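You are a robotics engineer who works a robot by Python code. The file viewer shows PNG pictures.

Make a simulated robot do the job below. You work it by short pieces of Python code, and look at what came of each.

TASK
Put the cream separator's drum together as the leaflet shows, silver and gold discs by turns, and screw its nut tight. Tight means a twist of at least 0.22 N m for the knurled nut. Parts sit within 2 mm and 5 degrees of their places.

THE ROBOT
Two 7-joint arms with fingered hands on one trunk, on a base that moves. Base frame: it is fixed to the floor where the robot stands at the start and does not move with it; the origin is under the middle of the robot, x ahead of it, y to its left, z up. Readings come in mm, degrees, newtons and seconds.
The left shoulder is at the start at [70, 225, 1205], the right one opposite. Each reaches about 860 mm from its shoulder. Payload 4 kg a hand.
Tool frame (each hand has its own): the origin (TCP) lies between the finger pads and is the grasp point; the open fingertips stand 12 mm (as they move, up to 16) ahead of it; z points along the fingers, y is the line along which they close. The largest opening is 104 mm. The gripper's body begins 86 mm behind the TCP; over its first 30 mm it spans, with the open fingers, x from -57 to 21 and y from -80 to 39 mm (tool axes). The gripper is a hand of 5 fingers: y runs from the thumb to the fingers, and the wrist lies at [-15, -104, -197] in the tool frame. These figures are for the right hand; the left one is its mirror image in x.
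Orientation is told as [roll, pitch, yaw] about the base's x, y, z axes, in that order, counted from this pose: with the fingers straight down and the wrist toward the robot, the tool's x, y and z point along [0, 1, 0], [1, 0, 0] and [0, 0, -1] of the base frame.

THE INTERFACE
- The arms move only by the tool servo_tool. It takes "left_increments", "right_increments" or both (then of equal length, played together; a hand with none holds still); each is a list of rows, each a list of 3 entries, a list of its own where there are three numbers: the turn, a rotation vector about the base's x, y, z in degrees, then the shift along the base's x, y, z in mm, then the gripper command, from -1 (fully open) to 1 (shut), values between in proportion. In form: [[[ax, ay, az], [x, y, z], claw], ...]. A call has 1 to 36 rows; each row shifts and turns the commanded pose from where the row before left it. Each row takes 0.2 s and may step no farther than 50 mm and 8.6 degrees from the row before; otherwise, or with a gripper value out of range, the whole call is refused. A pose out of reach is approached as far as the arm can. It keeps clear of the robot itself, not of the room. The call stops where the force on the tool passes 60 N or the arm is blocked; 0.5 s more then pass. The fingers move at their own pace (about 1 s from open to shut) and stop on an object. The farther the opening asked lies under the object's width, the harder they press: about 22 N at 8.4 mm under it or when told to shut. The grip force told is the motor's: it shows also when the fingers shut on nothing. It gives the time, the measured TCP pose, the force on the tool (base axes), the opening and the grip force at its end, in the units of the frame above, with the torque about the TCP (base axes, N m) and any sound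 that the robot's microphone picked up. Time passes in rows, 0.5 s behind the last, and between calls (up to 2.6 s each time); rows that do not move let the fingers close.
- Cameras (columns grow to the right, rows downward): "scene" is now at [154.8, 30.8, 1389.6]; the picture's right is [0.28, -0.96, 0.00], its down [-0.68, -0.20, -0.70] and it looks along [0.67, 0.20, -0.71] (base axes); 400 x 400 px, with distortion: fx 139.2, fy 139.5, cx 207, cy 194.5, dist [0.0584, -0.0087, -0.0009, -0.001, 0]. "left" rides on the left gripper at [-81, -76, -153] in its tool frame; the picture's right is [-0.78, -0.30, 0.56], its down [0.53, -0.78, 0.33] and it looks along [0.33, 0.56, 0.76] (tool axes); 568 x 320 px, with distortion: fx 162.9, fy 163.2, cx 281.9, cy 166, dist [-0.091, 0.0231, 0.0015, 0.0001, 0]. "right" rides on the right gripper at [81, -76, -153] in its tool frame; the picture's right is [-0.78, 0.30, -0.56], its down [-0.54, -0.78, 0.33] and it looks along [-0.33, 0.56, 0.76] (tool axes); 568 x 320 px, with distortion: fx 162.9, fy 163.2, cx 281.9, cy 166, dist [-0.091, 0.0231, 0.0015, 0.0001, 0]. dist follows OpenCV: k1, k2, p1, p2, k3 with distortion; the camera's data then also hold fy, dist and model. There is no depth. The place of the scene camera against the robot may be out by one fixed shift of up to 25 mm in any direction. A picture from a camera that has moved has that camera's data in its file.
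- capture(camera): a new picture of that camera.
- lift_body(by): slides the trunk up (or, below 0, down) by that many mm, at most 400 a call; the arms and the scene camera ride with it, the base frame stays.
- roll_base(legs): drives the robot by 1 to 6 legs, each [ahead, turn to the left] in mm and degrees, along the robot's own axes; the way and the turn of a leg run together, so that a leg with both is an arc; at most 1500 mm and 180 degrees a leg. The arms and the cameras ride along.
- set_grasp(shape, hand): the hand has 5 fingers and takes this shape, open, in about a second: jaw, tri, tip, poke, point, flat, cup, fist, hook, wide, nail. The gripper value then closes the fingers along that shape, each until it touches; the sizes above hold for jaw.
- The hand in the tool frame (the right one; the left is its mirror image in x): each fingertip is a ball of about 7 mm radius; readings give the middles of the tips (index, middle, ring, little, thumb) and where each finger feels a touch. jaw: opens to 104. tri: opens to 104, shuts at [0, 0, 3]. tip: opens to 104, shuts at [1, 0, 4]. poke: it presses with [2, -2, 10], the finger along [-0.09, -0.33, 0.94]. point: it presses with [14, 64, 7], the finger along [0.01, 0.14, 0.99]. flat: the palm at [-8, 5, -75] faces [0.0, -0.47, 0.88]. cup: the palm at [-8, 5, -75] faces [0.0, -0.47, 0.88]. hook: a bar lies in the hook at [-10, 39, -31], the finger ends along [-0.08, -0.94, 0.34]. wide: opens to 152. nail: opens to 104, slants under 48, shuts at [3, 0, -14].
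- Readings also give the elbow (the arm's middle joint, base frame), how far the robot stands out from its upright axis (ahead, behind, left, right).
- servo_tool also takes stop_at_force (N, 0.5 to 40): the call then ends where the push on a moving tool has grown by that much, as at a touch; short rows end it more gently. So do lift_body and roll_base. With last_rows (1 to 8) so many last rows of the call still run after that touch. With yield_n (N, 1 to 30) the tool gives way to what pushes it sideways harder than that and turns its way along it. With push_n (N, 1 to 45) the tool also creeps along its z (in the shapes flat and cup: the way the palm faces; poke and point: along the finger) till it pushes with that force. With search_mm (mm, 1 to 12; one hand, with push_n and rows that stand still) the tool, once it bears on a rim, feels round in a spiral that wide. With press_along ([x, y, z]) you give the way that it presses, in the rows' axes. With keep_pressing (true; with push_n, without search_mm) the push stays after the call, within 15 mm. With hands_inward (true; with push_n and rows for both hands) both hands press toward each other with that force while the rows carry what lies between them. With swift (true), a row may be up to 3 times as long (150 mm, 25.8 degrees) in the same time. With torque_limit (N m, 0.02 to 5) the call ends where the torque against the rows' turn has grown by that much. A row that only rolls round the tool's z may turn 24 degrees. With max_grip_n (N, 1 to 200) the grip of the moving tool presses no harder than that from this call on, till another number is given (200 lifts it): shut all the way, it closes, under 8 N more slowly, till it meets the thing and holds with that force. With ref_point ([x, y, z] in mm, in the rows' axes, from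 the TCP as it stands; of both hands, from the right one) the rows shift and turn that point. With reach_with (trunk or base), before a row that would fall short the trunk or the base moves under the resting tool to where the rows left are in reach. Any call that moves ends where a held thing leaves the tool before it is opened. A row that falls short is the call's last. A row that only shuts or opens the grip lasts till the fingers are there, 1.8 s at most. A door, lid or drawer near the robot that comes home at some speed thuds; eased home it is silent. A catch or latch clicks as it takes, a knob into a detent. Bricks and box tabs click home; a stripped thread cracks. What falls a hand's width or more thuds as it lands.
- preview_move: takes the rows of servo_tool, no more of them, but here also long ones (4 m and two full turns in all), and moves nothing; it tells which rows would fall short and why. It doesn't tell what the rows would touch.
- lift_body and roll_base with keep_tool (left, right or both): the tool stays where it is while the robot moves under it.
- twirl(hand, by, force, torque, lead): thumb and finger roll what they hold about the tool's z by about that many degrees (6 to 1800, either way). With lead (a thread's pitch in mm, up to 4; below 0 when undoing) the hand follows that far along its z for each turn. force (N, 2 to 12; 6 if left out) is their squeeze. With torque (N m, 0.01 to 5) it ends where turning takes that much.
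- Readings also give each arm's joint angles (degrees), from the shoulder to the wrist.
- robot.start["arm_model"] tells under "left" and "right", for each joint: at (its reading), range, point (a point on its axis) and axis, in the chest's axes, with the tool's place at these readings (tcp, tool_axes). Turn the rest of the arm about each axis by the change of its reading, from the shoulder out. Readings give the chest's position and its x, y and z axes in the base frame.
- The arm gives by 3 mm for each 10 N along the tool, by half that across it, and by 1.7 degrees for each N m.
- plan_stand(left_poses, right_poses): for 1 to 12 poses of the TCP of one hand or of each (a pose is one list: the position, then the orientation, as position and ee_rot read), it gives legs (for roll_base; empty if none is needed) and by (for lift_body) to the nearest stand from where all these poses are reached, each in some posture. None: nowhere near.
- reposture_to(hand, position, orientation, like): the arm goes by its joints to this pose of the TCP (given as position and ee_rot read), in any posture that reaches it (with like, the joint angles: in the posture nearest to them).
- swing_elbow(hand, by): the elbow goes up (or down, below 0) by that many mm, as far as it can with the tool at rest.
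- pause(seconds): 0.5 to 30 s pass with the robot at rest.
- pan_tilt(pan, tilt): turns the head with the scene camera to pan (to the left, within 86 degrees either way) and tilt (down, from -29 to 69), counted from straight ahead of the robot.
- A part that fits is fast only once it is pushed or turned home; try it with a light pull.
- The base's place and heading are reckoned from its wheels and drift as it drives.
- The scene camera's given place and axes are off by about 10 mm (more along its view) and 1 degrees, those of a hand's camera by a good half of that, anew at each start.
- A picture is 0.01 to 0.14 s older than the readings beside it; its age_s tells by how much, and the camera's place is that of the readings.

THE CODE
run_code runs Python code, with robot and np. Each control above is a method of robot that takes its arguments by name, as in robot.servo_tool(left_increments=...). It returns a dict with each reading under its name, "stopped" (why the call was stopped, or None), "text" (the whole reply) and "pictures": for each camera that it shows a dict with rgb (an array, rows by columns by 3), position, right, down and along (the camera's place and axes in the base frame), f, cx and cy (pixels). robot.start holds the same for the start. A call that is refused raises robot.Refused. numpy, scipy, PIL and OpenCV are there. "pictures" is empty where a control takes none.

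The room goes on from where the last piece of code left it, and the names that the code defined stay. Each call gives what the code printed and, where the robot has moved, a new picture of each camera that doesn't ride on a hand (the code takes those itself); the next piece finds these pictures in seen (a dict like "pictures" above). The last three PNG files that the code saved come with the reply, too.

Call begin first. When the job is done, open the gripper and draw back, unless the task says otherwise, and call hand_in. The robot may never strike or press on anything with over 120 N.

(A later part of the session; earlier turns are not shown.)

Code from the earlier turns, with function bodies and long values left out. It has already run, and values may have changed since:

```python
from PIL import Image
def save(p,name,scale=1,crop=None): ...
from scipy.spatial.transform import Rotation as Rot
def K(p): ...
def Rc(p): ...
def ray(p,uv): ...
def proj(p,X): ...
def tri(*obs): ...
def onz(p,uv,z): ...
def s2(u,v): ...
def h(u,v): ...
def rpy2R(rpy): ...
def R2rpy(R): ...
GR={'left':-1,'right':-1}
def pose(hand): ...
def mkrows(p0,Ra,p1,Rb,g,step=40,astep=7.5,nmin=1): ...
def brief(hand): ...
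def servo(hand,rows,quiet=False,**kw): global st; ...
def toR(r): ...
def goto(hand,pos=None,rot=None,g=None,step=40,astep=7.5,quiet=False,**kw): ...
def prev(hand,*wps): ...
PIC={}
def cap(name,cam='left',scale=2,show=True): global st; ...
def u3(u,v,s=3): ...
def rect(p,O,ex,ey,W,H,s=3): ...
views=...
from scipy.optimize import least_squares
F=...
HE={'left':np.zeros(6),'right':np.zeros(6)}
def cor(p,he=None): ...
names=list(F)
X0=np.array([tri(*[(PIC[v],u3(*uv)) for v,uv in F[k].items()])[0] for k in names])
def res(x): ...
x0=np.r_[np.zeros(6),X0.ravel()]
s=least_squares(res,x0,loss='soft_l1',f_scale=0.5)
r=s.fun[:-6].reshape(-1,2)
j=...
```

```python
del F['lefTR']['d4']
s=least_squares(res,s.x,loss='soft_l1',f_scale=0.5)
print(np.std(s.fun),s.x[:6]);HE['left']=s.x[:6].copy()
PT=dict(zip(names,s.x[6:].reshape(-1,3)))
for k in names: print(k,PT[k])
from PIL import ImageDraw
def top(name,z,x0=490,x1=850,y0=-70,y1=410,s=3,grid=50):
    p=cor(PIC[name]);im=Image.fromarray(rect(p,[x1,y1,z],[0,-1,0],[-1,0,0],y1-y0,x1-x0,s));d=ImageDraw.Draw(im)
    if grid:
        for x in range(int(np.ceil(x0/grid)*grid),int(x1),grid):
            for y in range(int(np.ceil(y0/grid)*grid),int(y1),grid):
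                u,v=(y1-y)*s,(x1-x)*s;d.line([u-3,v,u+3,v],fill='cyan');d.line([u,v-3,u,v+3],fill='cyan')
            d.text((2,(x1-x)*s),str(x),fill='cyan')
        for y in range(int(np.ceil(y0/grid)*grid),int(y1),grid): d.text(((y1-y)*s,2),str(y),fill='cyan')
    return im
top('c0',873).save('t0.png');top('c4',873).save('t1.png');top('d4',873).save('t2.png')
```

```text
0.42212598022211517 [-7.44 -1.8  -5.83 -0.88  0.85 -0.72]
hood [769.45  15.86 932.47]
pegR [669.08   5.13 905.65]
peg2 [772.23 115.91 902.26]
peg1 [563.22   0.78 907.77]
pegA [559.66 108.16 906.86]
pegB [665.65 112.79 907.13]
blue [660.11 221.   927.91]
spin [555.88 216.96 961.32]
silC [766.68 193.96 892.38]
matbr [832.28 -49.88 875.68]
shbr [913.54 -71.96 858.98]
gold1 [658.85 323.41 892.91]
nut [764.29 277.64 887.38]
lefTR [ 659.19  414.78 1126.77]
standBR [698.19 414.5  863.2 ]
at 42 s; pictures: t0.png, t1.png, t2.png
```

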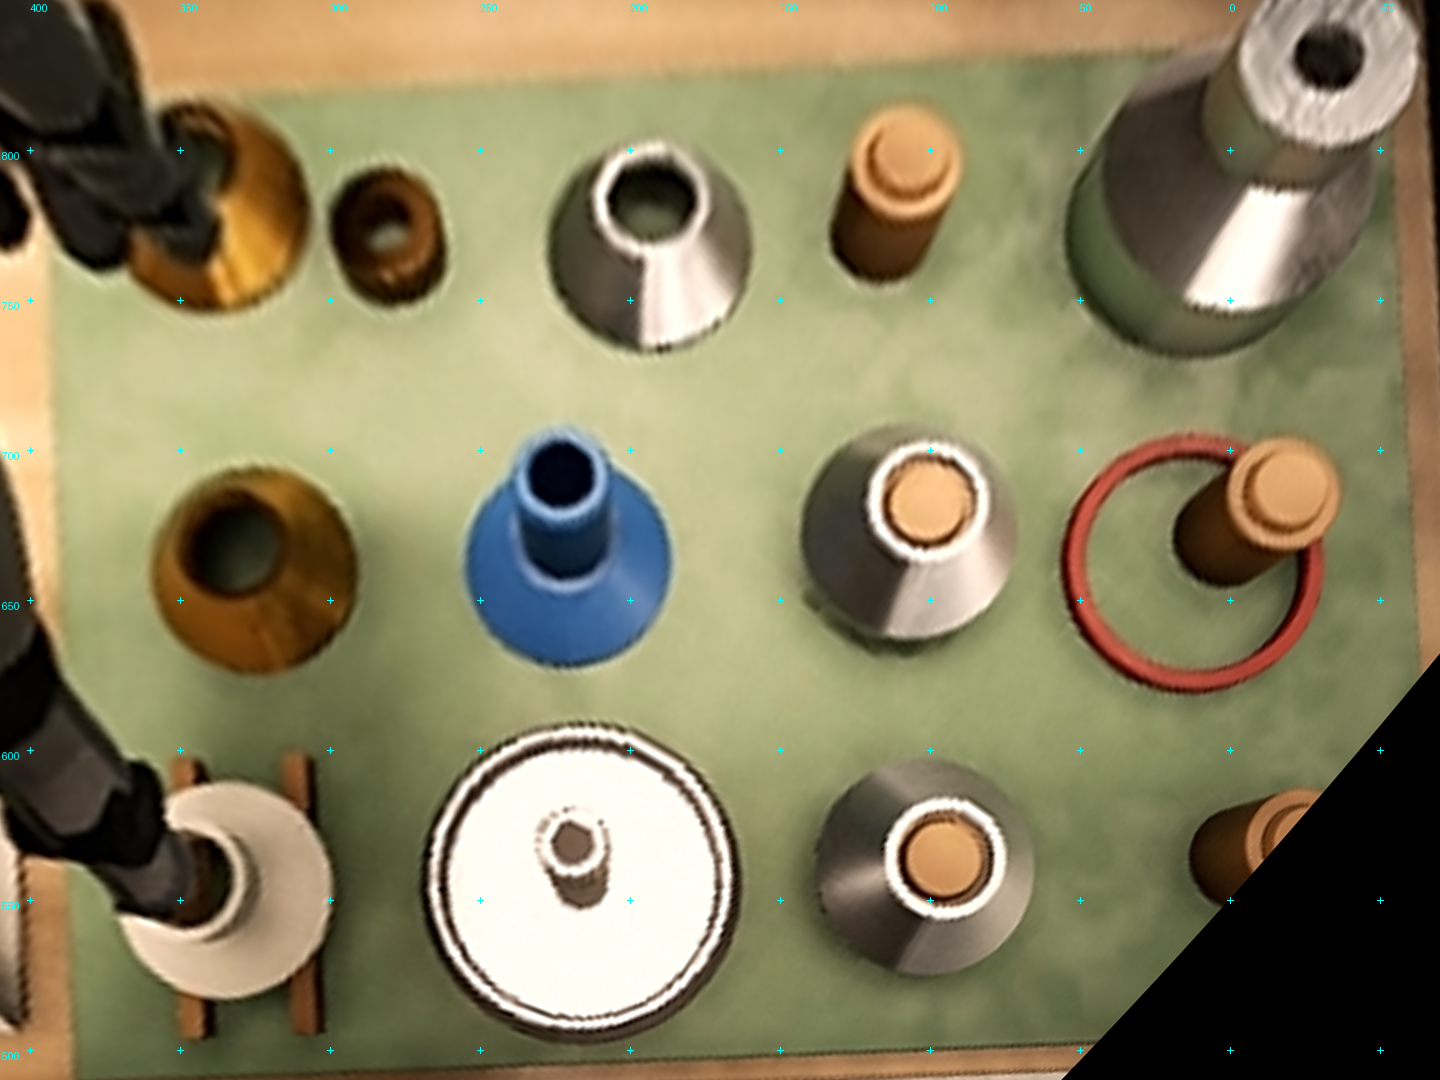

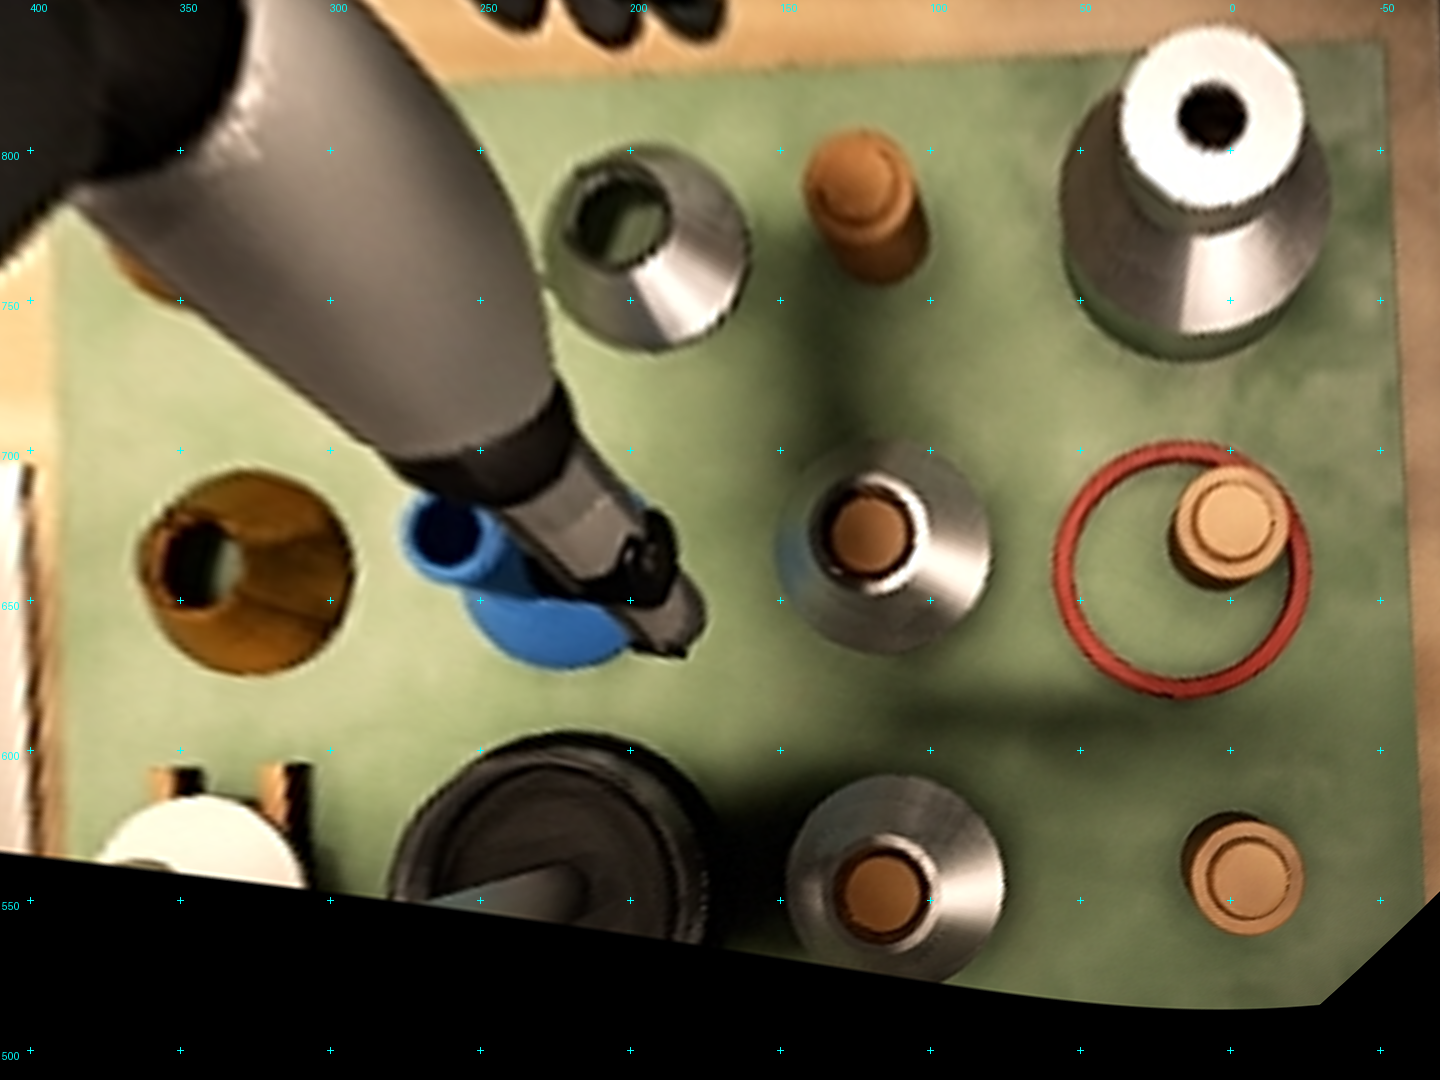

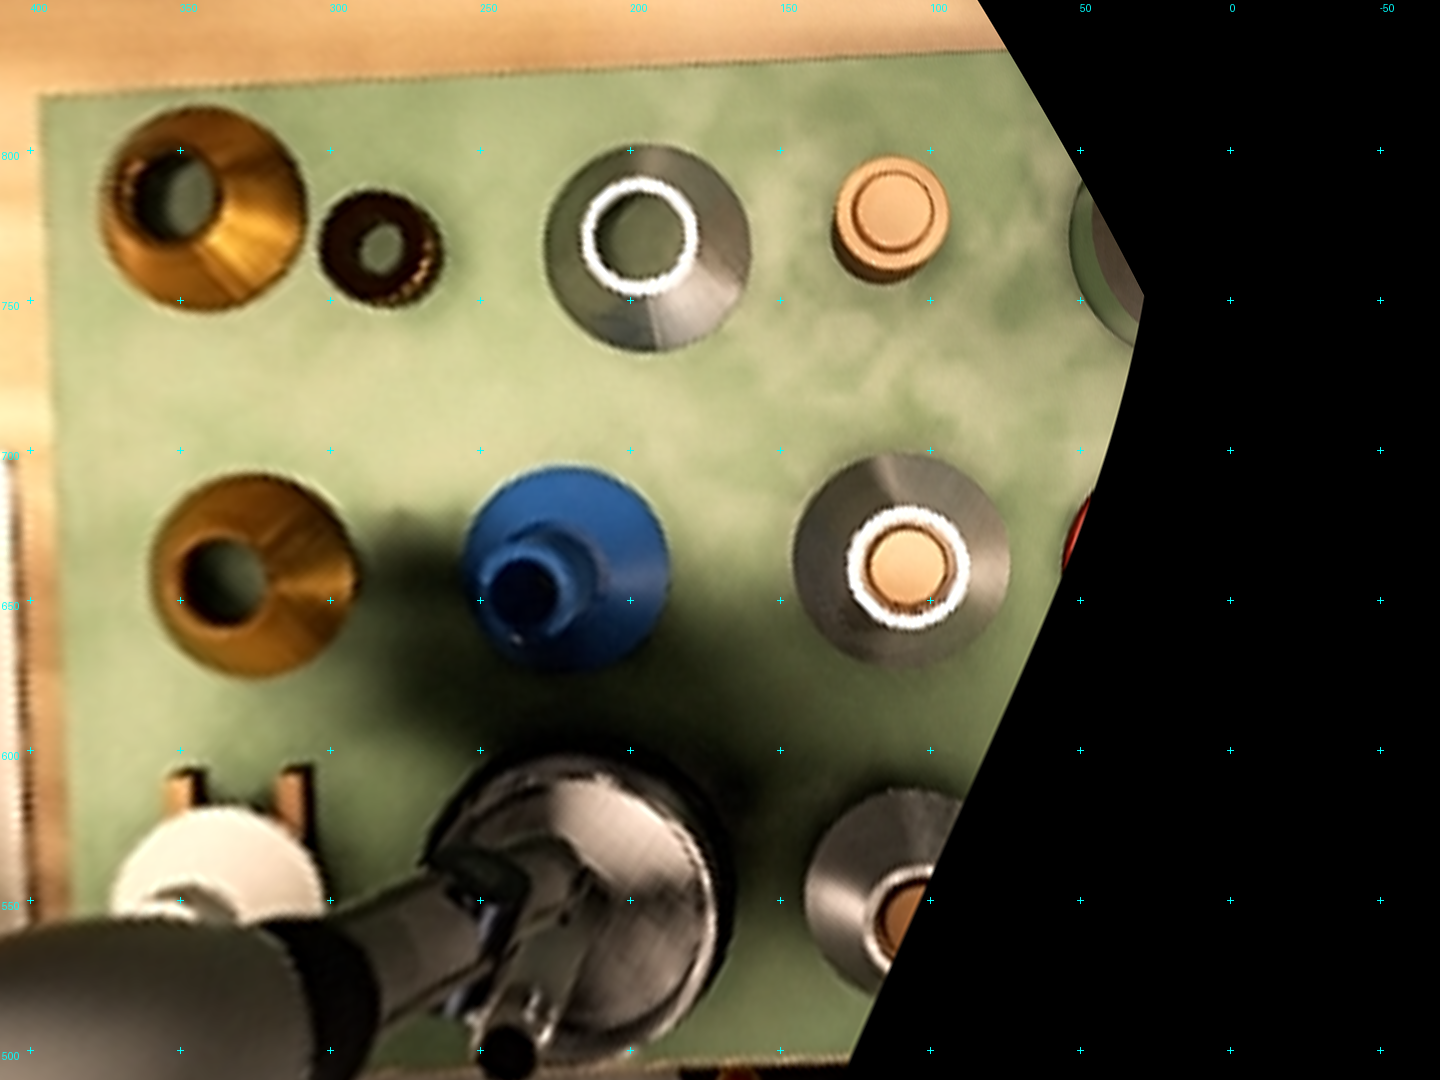

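```python
from scipy.ndimage import map_coordinates, gaussian_filter
def fproj(p,X):
    Y=(X-p['position'])@Rc(p); z=np.maximum(Y[...,2],1e-3); x=Y[...,0]/z;y=Y[...,1]/z
    k1,k2,p1,p2,k3=p['dist'];r2=x*x+y*y;f=1+k1*r2+k2*r2*r2
    u=(x*f+2*p1*x*y+p2*(r2+2*x*x))*p['f']+p['cx'];v=(y*f+p1*(r2+2*y*y)+2*p2*x*y)*p['fy']+p['cy']
    return np.stack([u,v],-1)
def circ(c,th): return np.stack([c[0]+c[3]*np.cos(th),c[1]+c[3]*np.sin(th),c[2]+0*th],-1)
hm=Image.new('L',(568,320),0);ImageDraw.Draw(hm).polygon([(u/3,v/3) for u,v in [(0,620),(300,555),(420,570),(600,420),(700,385),(845,425),(845,500),(760,530),(830,630),(935,700),(930,775),(830,760),(660,680),(570,800),(490,960),(0,960)]],fill=1)
HM=np.array(hm)
def edges(p,c,w=2.0,n=72,thr=10,arc=None,mask=True):
    th=np.linspace(0,2*np.pi,n,endpoint=False)
    if arc is not None:
        a0=np.arctan2(p['position'][1]-c[1],p['position'][0]-c[0])+(np.pi if arc<0 else 0)
        th=a0+np.radians(np.linspace(-abs(arc),abs(arc),n))
    U=fproj(p,circ(c,th));T=fproj(p,circ(c,th+.01))-U;T/=np.linalg.norm(T,axis=1)[:,None]+1e-9;N=np.stack([T[:,1],-T[:,0]],1)
    H,W=p['rgb'].shape[:2]
    ok=(U[:,0]>4)&(U[:,0]<W-5)&(U[:,1]>4)&(U[:,1]<H-5)&(((circ(c,th)-p['position'])@p['along'])>30)
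    if p['cam']=='left' and mask: ok&=HM[np.clip(U[:,1],0,H-1).astype(int),np.clip(U[:,0],0,W-1).astype(int)]==0
    ss=np.arange(-w-.5,w+.51,.125)
    Q=U[:,None]+ss[None,:,None]*N[:,None]
    im=p['rgb'].astype(float)
    pr=np.stack([map_coordinates(im[...,k],[Q[...,1],Q[...,0]],order=3,mode='nearest') for k in range(3)],-1)
    g=np.linalg.norm(pr[:,8:]-pr[:,:-8],axis=-1);sm=ss[4:-4]
    j=g.argmax(1);gm=g.max(1);ok&=(j>0)&(j<len(sm)-1)&(gm>thr)
    return th[ok],(U+sm[j][:,None]*N)[ok],N[ok]
def fitc(c,views,ws=(3,2,1.5),arc=None,fix={},mask=True,verbose=True):
    c=np.array(c,float);C=[cor(PIC[v]) for v in views]
    for w in ws:
        E=[edges(p,c,w,arc=arc,mask=mask) for p in C]
        def rs(x): return np.concatenate([((fproj(p,circ(x,th))-U)*N).sum(1) for p,(th,U,N) in zip(C,E)]+[np.array([(x[k]-v)*1e4 for k,v in fix.items()])])
        for k,v in fix.items(): c[k]=v
        s=least_squares(rs,c,loss='cauchy',f_scale=.4);c=s.x
    if verbose: print(c,'n',len(s.fun),'med',np.median(abs(s.fun)).round(2))
    return c
VS=[v for v in PIC if v[0] in 'cd']+['b1']
CI={'silC':(767,194,875,34),'gold1':(659,324,875,34),'gold2':(779,340,875,34),'bluerim':(660,221,875,34),'bluehole':(660,221,928,9.5),'bluetop':(660,221,928,13),
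'ringo':(660,15,876,42),'ringi':(660,15,877,36),'peg2':(772,116,900,17),'peg1':(563,1,903,17),'pegR':(669,5,902,17),'hoodtop':(769.5,16,932,22),'hoodhole':(769.5,16,932,8.5),
'hoodsh':(769.5,16,895,41.5),'baseo':(556,217,892,49),'spinhole':(556,217,961,5),'spino':(556,217,961,8.5),'nuthole':(764,277.6,887,8),'nut':(764,277.6,887,17),'whiterim':(553,332,885,34),
'discA':(559.7,108,887,34),'discB':(665.7,112.8,887,34),'silChole':(767,194,892,14.5),'gold1hole':(659,323.5,892,14.5)}
for k in CI:
    print(k,end=' ');CI[k]=fitc(CI[k],VS)
def overlay(name,circles,crop=None,s=4,out=None,pts=()):
    p=cor(PIC[name]);im=Image.fromarray(p['rgb'])
    if crop is None: crop=(0,0,im.width,im.height)
    im=im.crop(crop);im=im.resize((im.width*s,im.height*s),Image.BICUBIC);d=ImageDraw.Draw(im)
    for c in circles:
        U=(fproj(p,circ(c,np.linspace(0,2*np.pi,60)))-crop[:2]+.5)*s
        for u,v in U: d.ellipse([u-1,v-1,u+1,v+1],fill='cyan')
    for X in pts:
        u,v=(fproj(p,np.array(X,float))-crop[:2]+.5)*s;d.line([u-5,v,u+5,v],fill='magenta');d.line([u,v-5,u,v+5],fill='magenta')
    im.save(out or name+'_o.png')
overlay('d2',CI.values(),(240,110,540,320),5);overlay('c0',CI.values(),(250,10,550,290),5)
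```

```text
silC [766.42 194.07 876.45  34.25] n 795 med 0.36
gold1 [658.59 323.78 877.34  34.22] n 827 med 0.25
gold2 [779.92 341.   875.14  34.34] n 515 med 0.24
bluerim [660.9  220.73 877.3   34.18] n 771 med 0.35
bluehole [661.02 221.04 928.66   9.48] n 739 med 0.39
bluetop [661.02 221.04 928.63   9.48] n 740 med 0.38
ringo [660.1   17.17 875.56  40.93] n 600 med 0.67
ringi [660.13  15.97 871.35  38.2 ] n 572 med 0.6
peg2 [771.67 116.8  900.48  16.66] n 771 med 0.33
peg1 [563.59   0.58 903.32  16.52] n 485 med 0.36
pegR [669.39   5.79 903.21  16.3 ] n 611 med 0.33
hoodtop [769.45  16.12 932.92  23.48] n 612 med 0.25
hoodhole [769.84  15.84 932.47   9.05] n 622 med 0.25
hoodsh [769.65  15.72 898.24  41.21] n 548 med 0.41
baseo [555.44 217.68 894.38  46.2 ] n 629 med 0.59
spinhole [556.71 216.92 962.     7.33] n 546 med 0.4
spino [556.65 216.85 962.1    7.35] n 563 med 0.39
nuthole [763.56 277.76 885.94   6.4 ] n 530 med 0.5
nut [765.08 279.32 882.58  19.71] n 625 med 0.5
whiterim [552.27 330.05 887.86  34.45] n 352 med 0.35
discA [559.52 108.52 890.42  33.99] n 630 med 0.4
discB [665.29 112.8  888.8   34.04] n 836 med 0.38
silChole [766.47 194.12 892.84  14.13] n 748 med 0.28
gold1hole [660.29 326.02 894.61  16.57] n 687 med 0.46
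at 42 s; pictures: d2_o.png, c0_o.png
```

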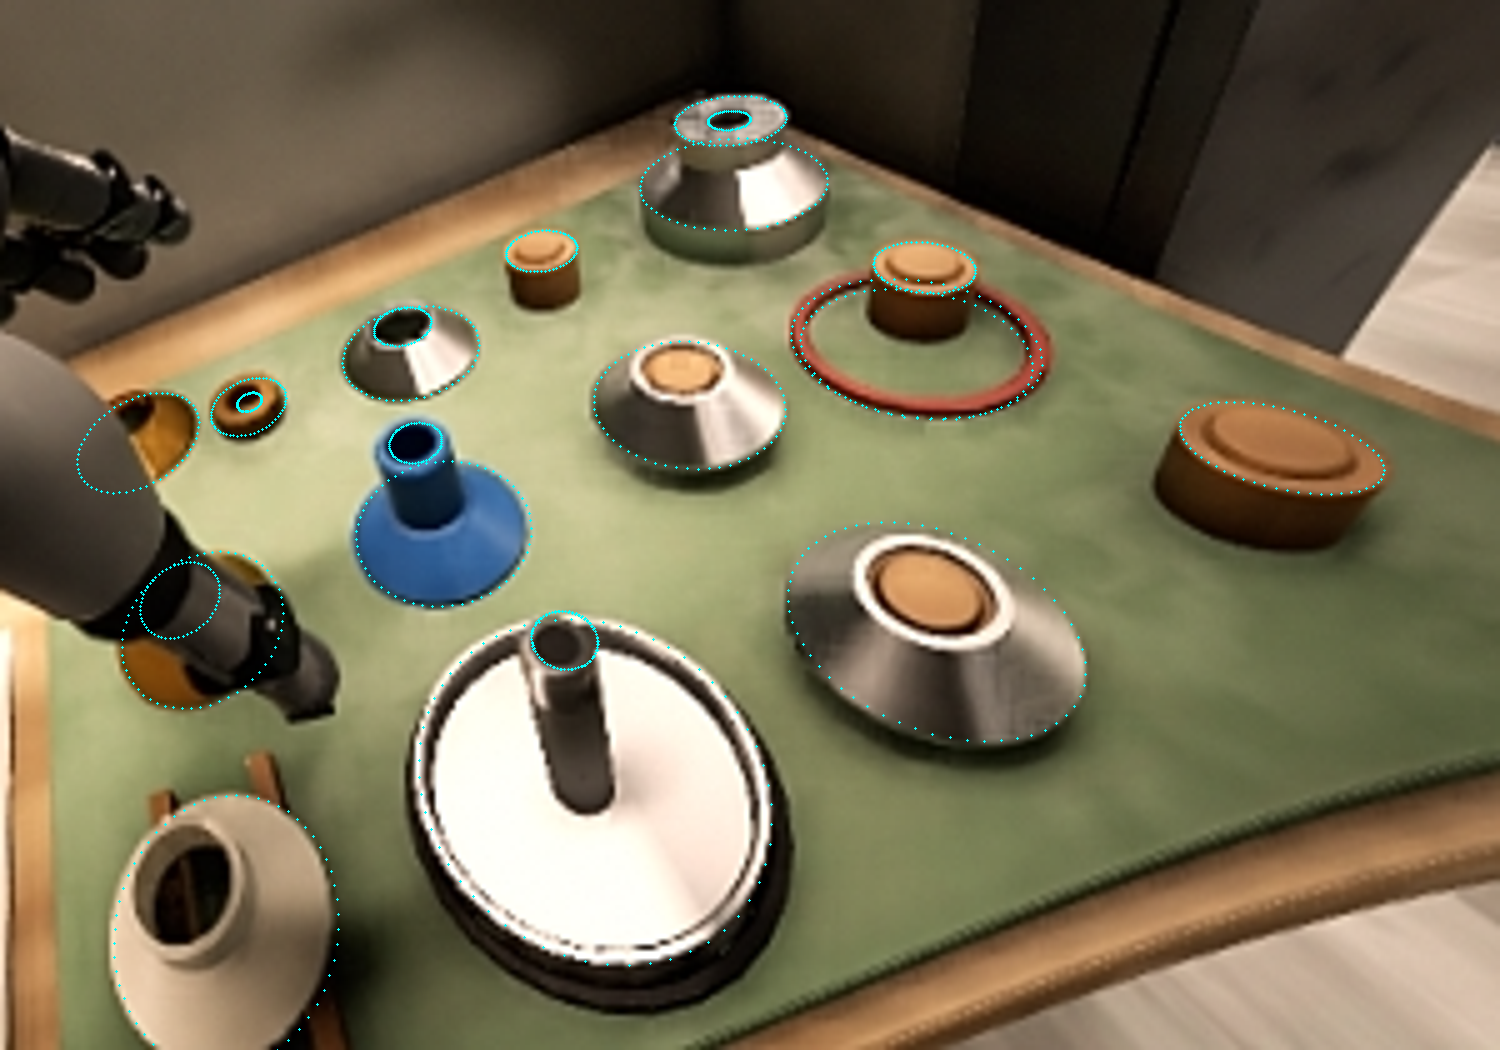

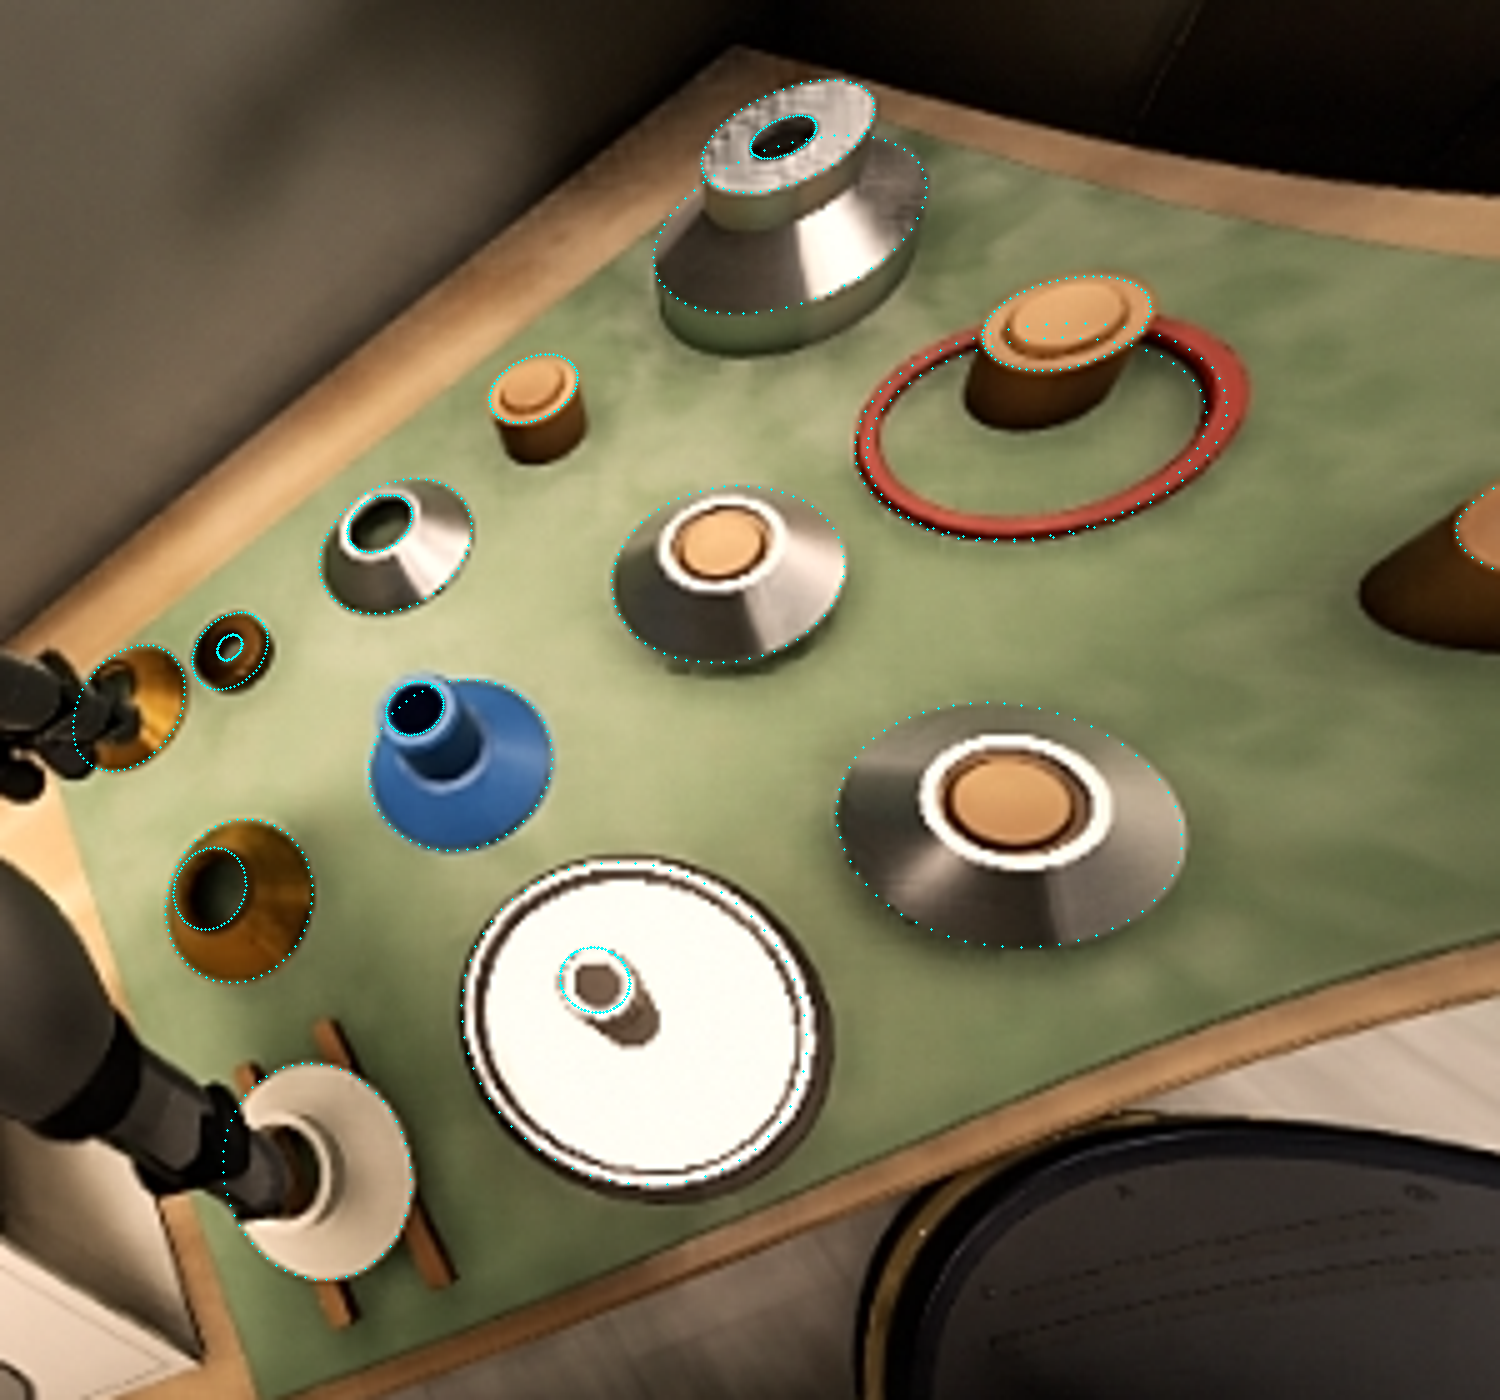

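```python
good=['silC','gold1','gold2','bluerim','bluehole','peg2','peg1','pegR','hoodtop','hoodhole','whiterim','discA','discB','silChole']
def joint(good,VS,he0,intr=False,sp=0.5,sr=0.1,iters=(2,1.5)):
    x=np.r_[he0,0,0,0,0,np.concatenate([CI[k] for k in good]),np.zeros(6*len(VS))];nc=10+4*len(good)
    def cams(x):
        C=[]
        for i,v in enumerate(VS):
            q=cor(PIC[v],x[:6]);dv=x[nc+6*i:nc+6*i+6]
            dR=Rot.from_rotvec(dv[3:],degrees=True).as_matrix()
            q['position']=q['tcp']+dR@(q['position']-q['tcp'])+dv[:3]
            q['right'],q['down'],q['along']=(dR@Rc(q)).T
            q['f']=q['f']+x[6];q['fy']=q['fy']+x[6];q['cx']=q['cx']+x[7];q['cy']=q['cy']+x[8];q['dist']=np.array(q['dist'])+[x[9]/100,0,0,0,0]
            C.append(q)
        return C
    for w in iters:
        C=cams(x);cs=x[10:nc].reshape(-1,4)
        E=[]
        for p in C:
            e=[edges(p,c,w,n=36) for c in cs]
            E.append((np.concatenate([np.full(len(a[0]),j) for j,a in enumerate(e)]).astype(int),)+tuple(np.concatenate([a[k] for a in e]) for k in range(3)))
        def rs(x):
            C=cams(x);cs=x[10:nc].reshape(-1,4);o=[]
            for p,(j,th,U,N) in zip(C,E):
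                r=((fproj(p,circ(cs[j].T,th))-U)*N).sum(1)/.5
                o.append(np.sign(r)*np.sqrt(np.log1p(r*r)))
            return np.concatenate(o+[(x[nc:].reshape(-1,6)/[sp,sp,sp,sr,sr,sr]).ravel(),x[6:10]/(2 if intr else .001)])
        s=least_squares(rs,x,max_nfev=25);x=s.x
    print('he',x[:10],'cost',s.cost,len(s.fun))
    for k,c in zip(good,x[10:nc].reshape(-1,4)): print(k,c)
    for v,dv in zip(VS,x[nc:].reshape(-1,6)): print(v,dv)
    return x
xa=joint(good,VS,HE['left'])
xb=joint(good,VS,HE['left'],intr=True)
```

```text
he [-2.94  1.8  -6.23 -0.21  0.43 -0.4  -0.   -0.   -0.    0.  ] cost 585.6977058088555 4974
silC [765.97 192.38 876.27  34.03]
gold1 [659.7  323.48 875.37  34.43]
gold2 [780.6  338.91 874.93  34.45]
bluerim [661.1  219.95 875.11  34.24]
bluehole [661.11 219.96 926.27   9.5 ]
peg2 [770.36 115.61 899.8   16.57]
peg1 [562.15   0.65 899.86  16.46]
pegR [668.18   4.04 899.8   16.49]
hoodtop [767.78  14.16 931.36  23.6 ]
hoodhole [767.68  14.14 931.32   9.21]
whiterim [553.23 329.2  886.37  34.15]
discA [558.63 108.49 887.31  34.1 ]
discB [664.58 112.03 887.15  34.05]
silChole [766.12 192.26 892.07  14.05]
c0 [ 1.28  0.6   0.49  0.03 -0.1   0.02]
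c1 [ 0.06  0.19 -1.35  0.07  0.04 -0.05]
c2 [ 0.92 -0.22  0.81 -0.06 -0.03 -0.04]
c3 [-0.14  1.42 -1.04  0.09 -0.03  0.  ]
c4 [ 0.33  0.24  0.63  0.04 -0.03  0.08]
c5 [-1.04 -0.16  0.14 -0.1   0.06  0.02]
d0 [ 0.23 -0.36  0.36 -0.1  -0.07  0.  ]
d1 [-0.99  0.14  0.1   0.04  0.06 -0.04]
d2 [-0.25 -1.05 -0.85  0.04  0.09 -0.04]
d3 [ 0.37 -0.42  0.2  -0.08  0.02  0.08]
d4 [-0.11  0.11 -0.09  0.03  0.03  0.04]
d5 [-0.8  -0.05  0.25 -0.01  0.02  0.  ]
d6 [-0.51 -0.43  0.88 -0.13  0.   -0.02]
b1 [ 0.67  0.   -0.53  0.04 -0.   -0.04]
he [-3.51  1.63 -7.47 -0.04  0.22 -0.41  0.37 -0.82 -0.62 -0.02] cost 583.0994788889303 4977
silC [765.86 192.45 876.3   34.03]
gold1 [659.52 323.52 875.42  34.41]
gold2 [780.53 339.1  874.72  34.49]
bluerim [660.99 220.04 875.18  34.22]
bluehole [660.94 220.01 926.42   9.5 ]
peg2 [770.29 115.66 899.84  16.57]
peg1 [562.29   0.83 899.91  16.44]
pegR [668.23   4.11 899.79  16.51]
hoodtop [767.83  14.05 931.39  23.6 ]
hoodhole [767.73  14.07 931.38   9.19]
whiterim [553.07 329.25 886.5   34.15]
discA [558.66 108.68 887.5   34.05]
discB [664.51 112.17 887.25  34.03]
silChole [766.05 192.31 892.04  14.06]
c0 [ 1.27  0.59  0.42  0.04 -0.08  0.04]
c1 [ 0.05  0.14 -1.39  0.09  0.07 -0.05]
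c2 [ 0.87 -0.29  0.85 -0.05 -0.03 -0.04]
c3 [-0.09  1.37 -0.94  0.07 -0.02 -0.01]
c4 [ 0.41  0.23  0.6   0.04 -0.01  0.06]
c5 [-0.91 -0.13 -0.02 -0.1   0.05  0.01]
d0 [ 0.25 -0.31  0.29 -0.11 -0.06  0.01]
d1 [-0.96  0.16  0.02  0.03  0.02 -0.05]
d2 [-0.35 -1.08 -0.76  0.03  0.07 -0.05]
d3 [ 0.33 -0.43  0.31 -0.09  0.02  0.07]
d4 [-0.1   0.11  0.1   0.03  0.03  0.03]
d5 [-0.91  0.04  0.09  0.    0.    0.01]
d6 [-0.45 -0.43  0.79 -0.12  0.02 -0.01]
b1 [ 0.6   0.02 -0.38  0.03 -0.02 -0.03]
at 42 s; pictures: none, as the robot has not moved
```

```python
HE['left']=xa[:6].copy()
for k,c in zip(good,xa[10:10+4*len(good)].reshape(-1,4)): CI[k]=c.copy()
goto('left',[620,180,1060],[0,0,0])
def G(w): return float(np.clip(1-2*w/104.,-1,1))
def grip(hand,g,n=1,**kw): return servo(hand,[[[0,0,0],[0,0,0],float(g)]]*n,quiet=True,**kw)
TIPS={}
for sh in ['jaw','tri','tip','nail']:
    st=robot.set_grasp(shape=sh,hand='left')
    for w in (104,84,68,48,26,5):
        grip('left',G(w));TIPS[sh,w]=np.array(st['left_fingertips'])
        print(sh,w,st['left_gripper_width'],st['left_fingertips'])
        if w==68: cap('sh_'+sh,show=False)
ims=[Image.fromarray(PIC['sh_'+sh]['rgb']).crop((180,110,360,290)).resize((720,720),Image.BICUBIC) for sh in ['jaw','tri','tip','nail']]
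M=Image.new('RGB',(1440,1440))
for i,im in enumerate(ims): M.paste(im,(720*(i%2),720*(i//2)))
M.save('m.png')
```

```text
t43 left pos [621.1, 181.3, 1059.0] rot [-0.1, 0.0, 0.1] F [0.0, 0.1, 1.0] T [0.0, 0.0, -0.01] w 103.7 g 0.0 stop None {}
jaw 104 103.7 [[-6.5, 59.1, 3.2], [11.6, 59.2, 4.8], [28.1, 60.7, -0.1], [42.2, 53.3, -17.2], [0.6, -58.7, 2.9]]
jaw 84 83.7 [[-6.7, 46.9, 4.0], [11.4, 48.9, 4.1], [27.8, 50.6, -0.1], [42.3, 48.8, -14.2], [-0.1, -48.0, 3.0]]
jaw 68 67.4 [[-6.2, 40.7, 4.1], [10.5, 41.5, 4.0], [27.2, 41.9, -0.7], [41.9, 43.2, -13.6], [-0.6, -41.4, 3.4]]
jaw 48 46.9 [[-6.3, 30.0, 4.1], [11.1, 31.0, 4.3], [28.2, 31.9, 0.5], [41.9, 34.0, -12.4], [-0.6, -29.9, 3.3]]
jaw 26 26.3 [[-6.1, 18.9, 3.5], [11.6, 19.6, 3.9], [27.0, 19.9, 0.0], [42.6, 23.1, -12.1], [-0.1, -19.9, 2.0]]
jaw 5 5.6 [[-5.6, 9.3, 4.4], [11.2, 8.9, 3.9], [26.6, 10.3, 1.0], [42.9, 11.9, -11.6], [-0.1, -10.5, 3.0]]
tri 104 96.2 [[-9.2, 58.0, 2.5], [8.4, 58.9, 5.1], [24.9, -7.6, -54.5], [36.2, -8.9, -61.6], [-0.1, -58.4, 1.7]]
tri 84 83.8 [[-9.5, 47.2, 4.4], [9.3, 47.9, 3.8], [25.8, -7.3, -56.3], [36.0, -8.6, -62.4], [0.1, -48.4, 3.9]]
tri 68 66.5 [[-9.2, 40.3, 4.3], [8.3, 41.4, 3.7], [25.1, -6.8, -55.0], [35.8, -8.2, -61.6], [0.2, -40.4, 2.8]]
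tri 48 47.1 [[-9.2, 31.6, 4.6], [9.2, 30.5, 4.3], [25.1, -6.8, -55.0], [36.5, -8.4, -60.9], [0.1, -32.2, 2.3]]
tri 26 23.2 [[-9.4, 19.8, 3.3], [8.5, 19.7, 4.0], [25.1, -6.8, -55.0], [37.3, -8.0, -62.3], [0.0, -20.2, 2.6]]
tri 5 4.8 [[-7.9, 9.3, 4.7], [9.1, 8.5, 3.8], [25.1, -6.8, -55.0], [36.2, -8.0, -62.4], [0.2, -9.0, 3.1]]
tip 104 91.8 [[-1.5, 57.9, 1.7], [8.9, -3.6, -47.0], [25.1, -6.8, -55.0], [36.2, -8.0, -62.4], [1.7, -60.4, 1.0]]
tip 84 83.1 [[-0.8, 48.8, 3.6], [8.9, -3.6, -47.0], [25.1, -6.8, -55.0], [35.9, -7.5, -62.0], [0.0, -48.9, 2.7]]
tip 68 67.5 [[-0.2, 41.5, 3.9], [8.9, -3.6, -47.0], [25.1, -6.8, -55.0], [35.9, -7.5, -62.0], [-0.2, -42.4, 3.2]]
tip 48 47.3 [[0.6, 30.1, 3.8], [8.2, -3.8, -46.9], [25.1, -6.8, -55.0], [36.7, -7.3, -62.0], [-0.1, -31.9, 3.4]]
tip 26 26.2 [[-1.1, 14.0, 3.0], [8.2, -3.0, -49.8], [24.8, -7.0, -56.6], [36.7, -7.3, -62.0], [-0.8, -16.7, 1.0]]
tip 5 3.0 [[-1.5, 10.2, 5.4], [9.2, -4.7, -47.3], [24.8, -7.0, -56.6], [36.7, -7.3, -62.0], [0.0, -10.2, 3.3]]
nail 104 96.9 [[0.0, 57.0, 3.2], [9.2, -4.7, -47.3], [24.8, -7.0, -56.6], [36.7, -7.3, -62.0], [-0.1, -59.5, 2.3]]
nail 84 83.9 [[0.4, 49.0, 4.1], [9.2, -4.7, -47.3], [25.4, -6.7, -54.6], [36.7, -7.3, -62.0], [-0.2, -49.9, 3.1]]
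nail 68 70.7 [[-0.8, 34.7, 3.1], [9.1, -3.5, -49.4], [25.1, -6.8, -57.1], [36.6, -7.7, -63.3], [0.2, -36.4, 2.1]]
nail 48 47.7 [[-1.3, 31.0, -13.6], [8.2, -3.1, -47.0], [25.7, -7.4, -54.8], [36.2, -8.1, -62.3], [-0.8, -32.3, -14.2]]
nail 26 25.2 [[-3.1, 19.3, -13.8], [9.2, -4.2, -47.8], [24.7, -6.7, -55.3], [36.2, -8.1, -62.3], [-2.0, -20.9, -15.6]]
nail 5 4.9 [[-4.3, 9.2, -14.1], [9.1, -4.0, -46.6], [25.1, -6.7, -54.6], [36.8, -8.0, -61.8], [-3.2, -9.7, -14.9]]
at 75 s; pictures: scene, m.png
```

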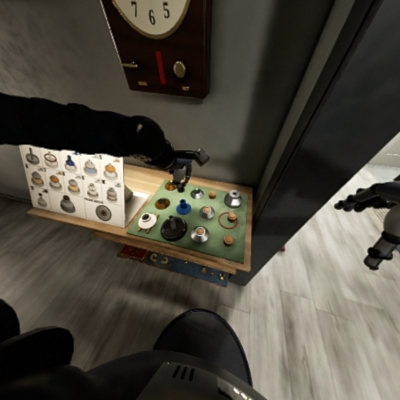

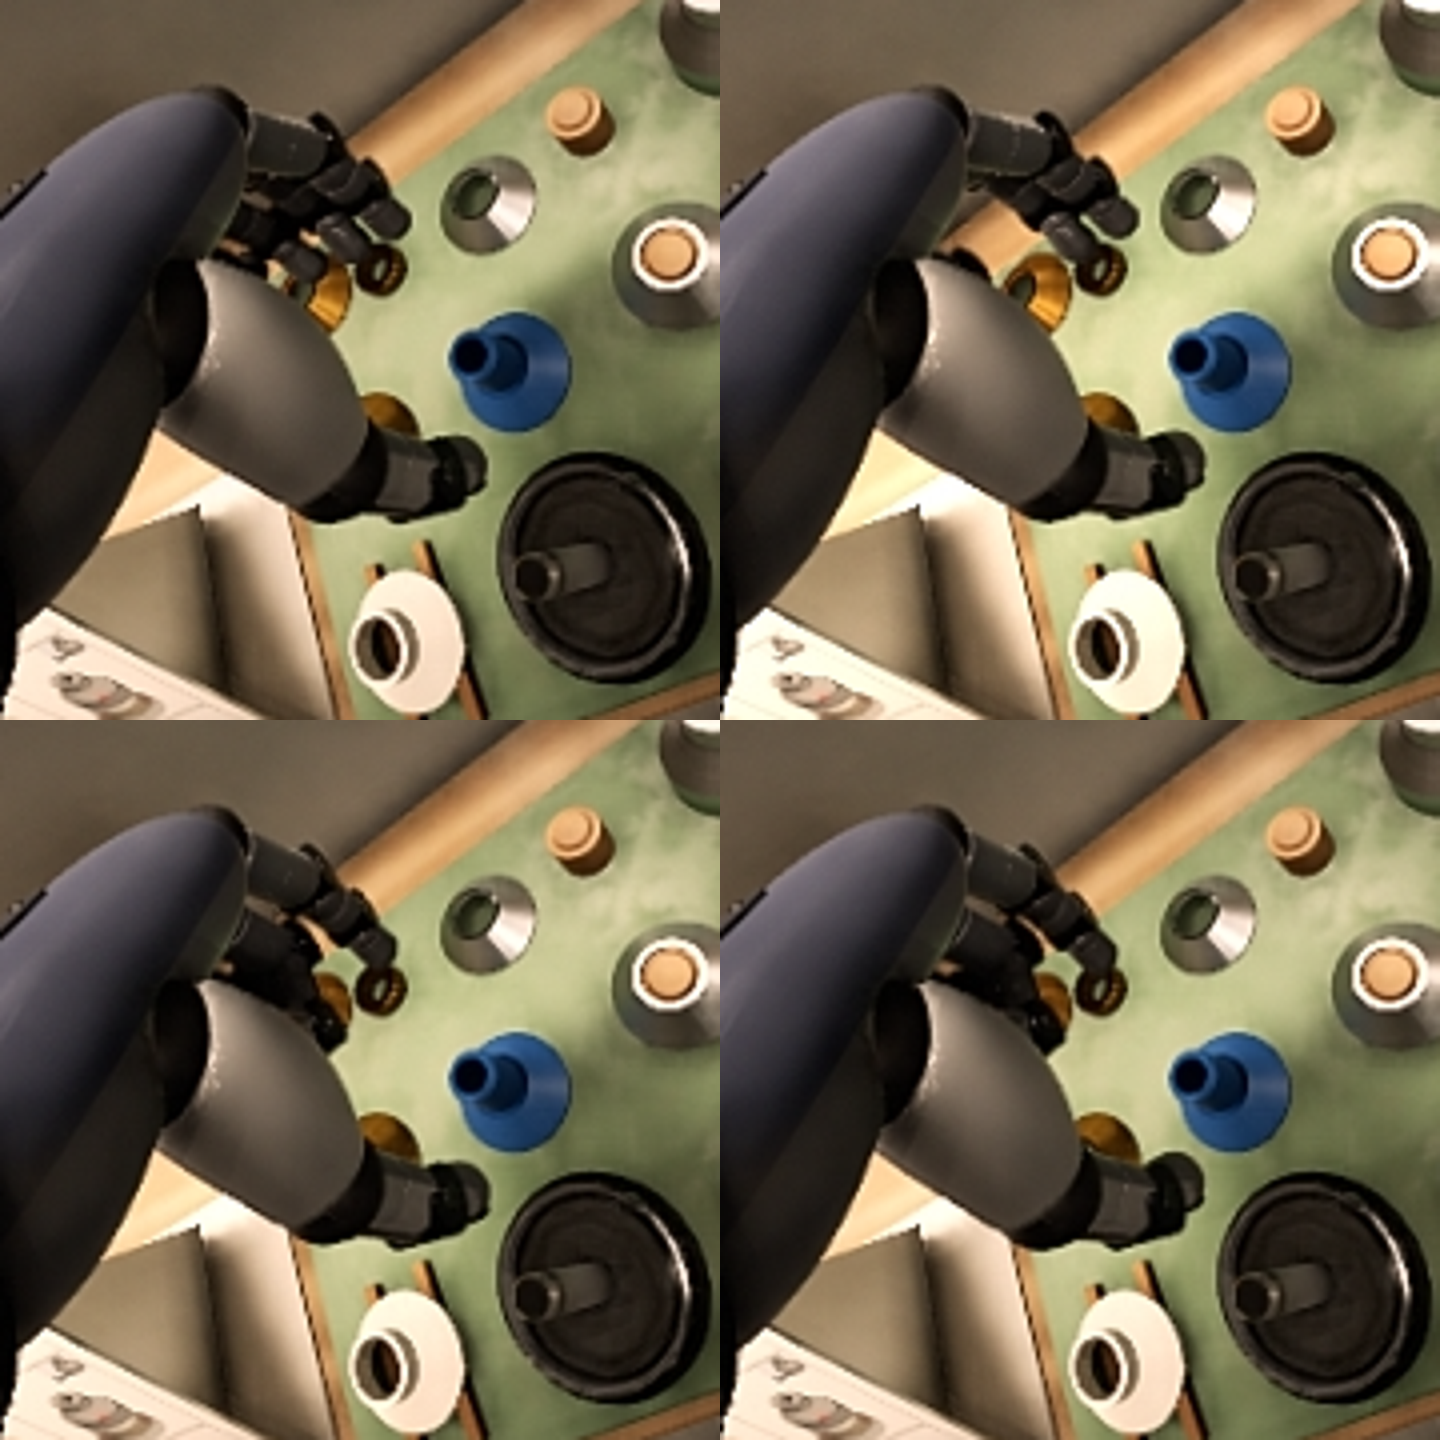

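```python
st=robot.set_grasp(shape='tri',hand='left');GR['left']=-1
goto('left',[640,290,965],[0,-15,0],g=G(30));st=robot.pause(seconds=.5);cap('e0',show=False);print(st['left_elbow'])
goto('left',[640,290,1000],[0,-15,0],quiet=True)
goto('left',[560,280,990],[0,-40,-20]);st=robot.pause(seconds=.5);cap('e1',show=False);print(st['left_elbow'])
save(PIC['e0'],'e0.png',3);save(PIC['e1'],'e1.png',3)
# pillar edges
d2=cor(PIC['d2']);c4=cor(PIC['c4']);d1=cor(PIC['d1']);b1=cor(PIC['b1'])
def planeof(p,a,b):
    o,da=ray(p,u3(*a));o,db=ray(p,u3(*b));n=np.cross(da,db);return n/np.linalg.norm(n),o
def vline(obs):
    A=[];bb=[]
    for p,a in obs:
        o,d=ray(p,u3(*a));n=np.array([-d[1],d[0]]);n/=np.linalg.norm(n);A.append(n);bb.append(n@o[:2])
    return np.linalg.lstsq(np.array(A),np.array(bb),rcond=None)[0]
print('pillar inner corner',vline([(d2,(1416,495)),(c4,(1402,487)),(d1,(1314,372)),(b1,(1398,325))]))
print('pillar outer',vline([(d2,(1530,540)),(d1,(1457,392)),(b1,(1470,367)),(c4,(1443,517))]))
print('room corner',vline([(d2,(1152,300)),(d1,(1000,260)),(b1,(1150,100)),(c4,(1075,130))]))
```

```text
t77 left pos [640.9, 291.4, 964.8] rot [0.1, -14.9, 0.0] F [0.1, 0.2, 0.5] T [0.03, 0.0, -0.01] w 33.4 g 8.0 stop None {}
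[307.6, 544.0, 1210.9]
t80 left pos [561.6, 278.9, 988.6] rot [-0.1, -39.9, -20.0] F [0.1, 0.1, -0.7] T [-0.01, 0.03, 0.02] w 29.1 g 0.1 stop None {}
[144.4, 546.0, 1183.5]
pillar inner corner [653.16 -92.1 ]
pillar outer [ 662.39 -237.22]
room corner [912.81 -91.51]
at 81 s; pictures: scene, e0.png, e1.png
```

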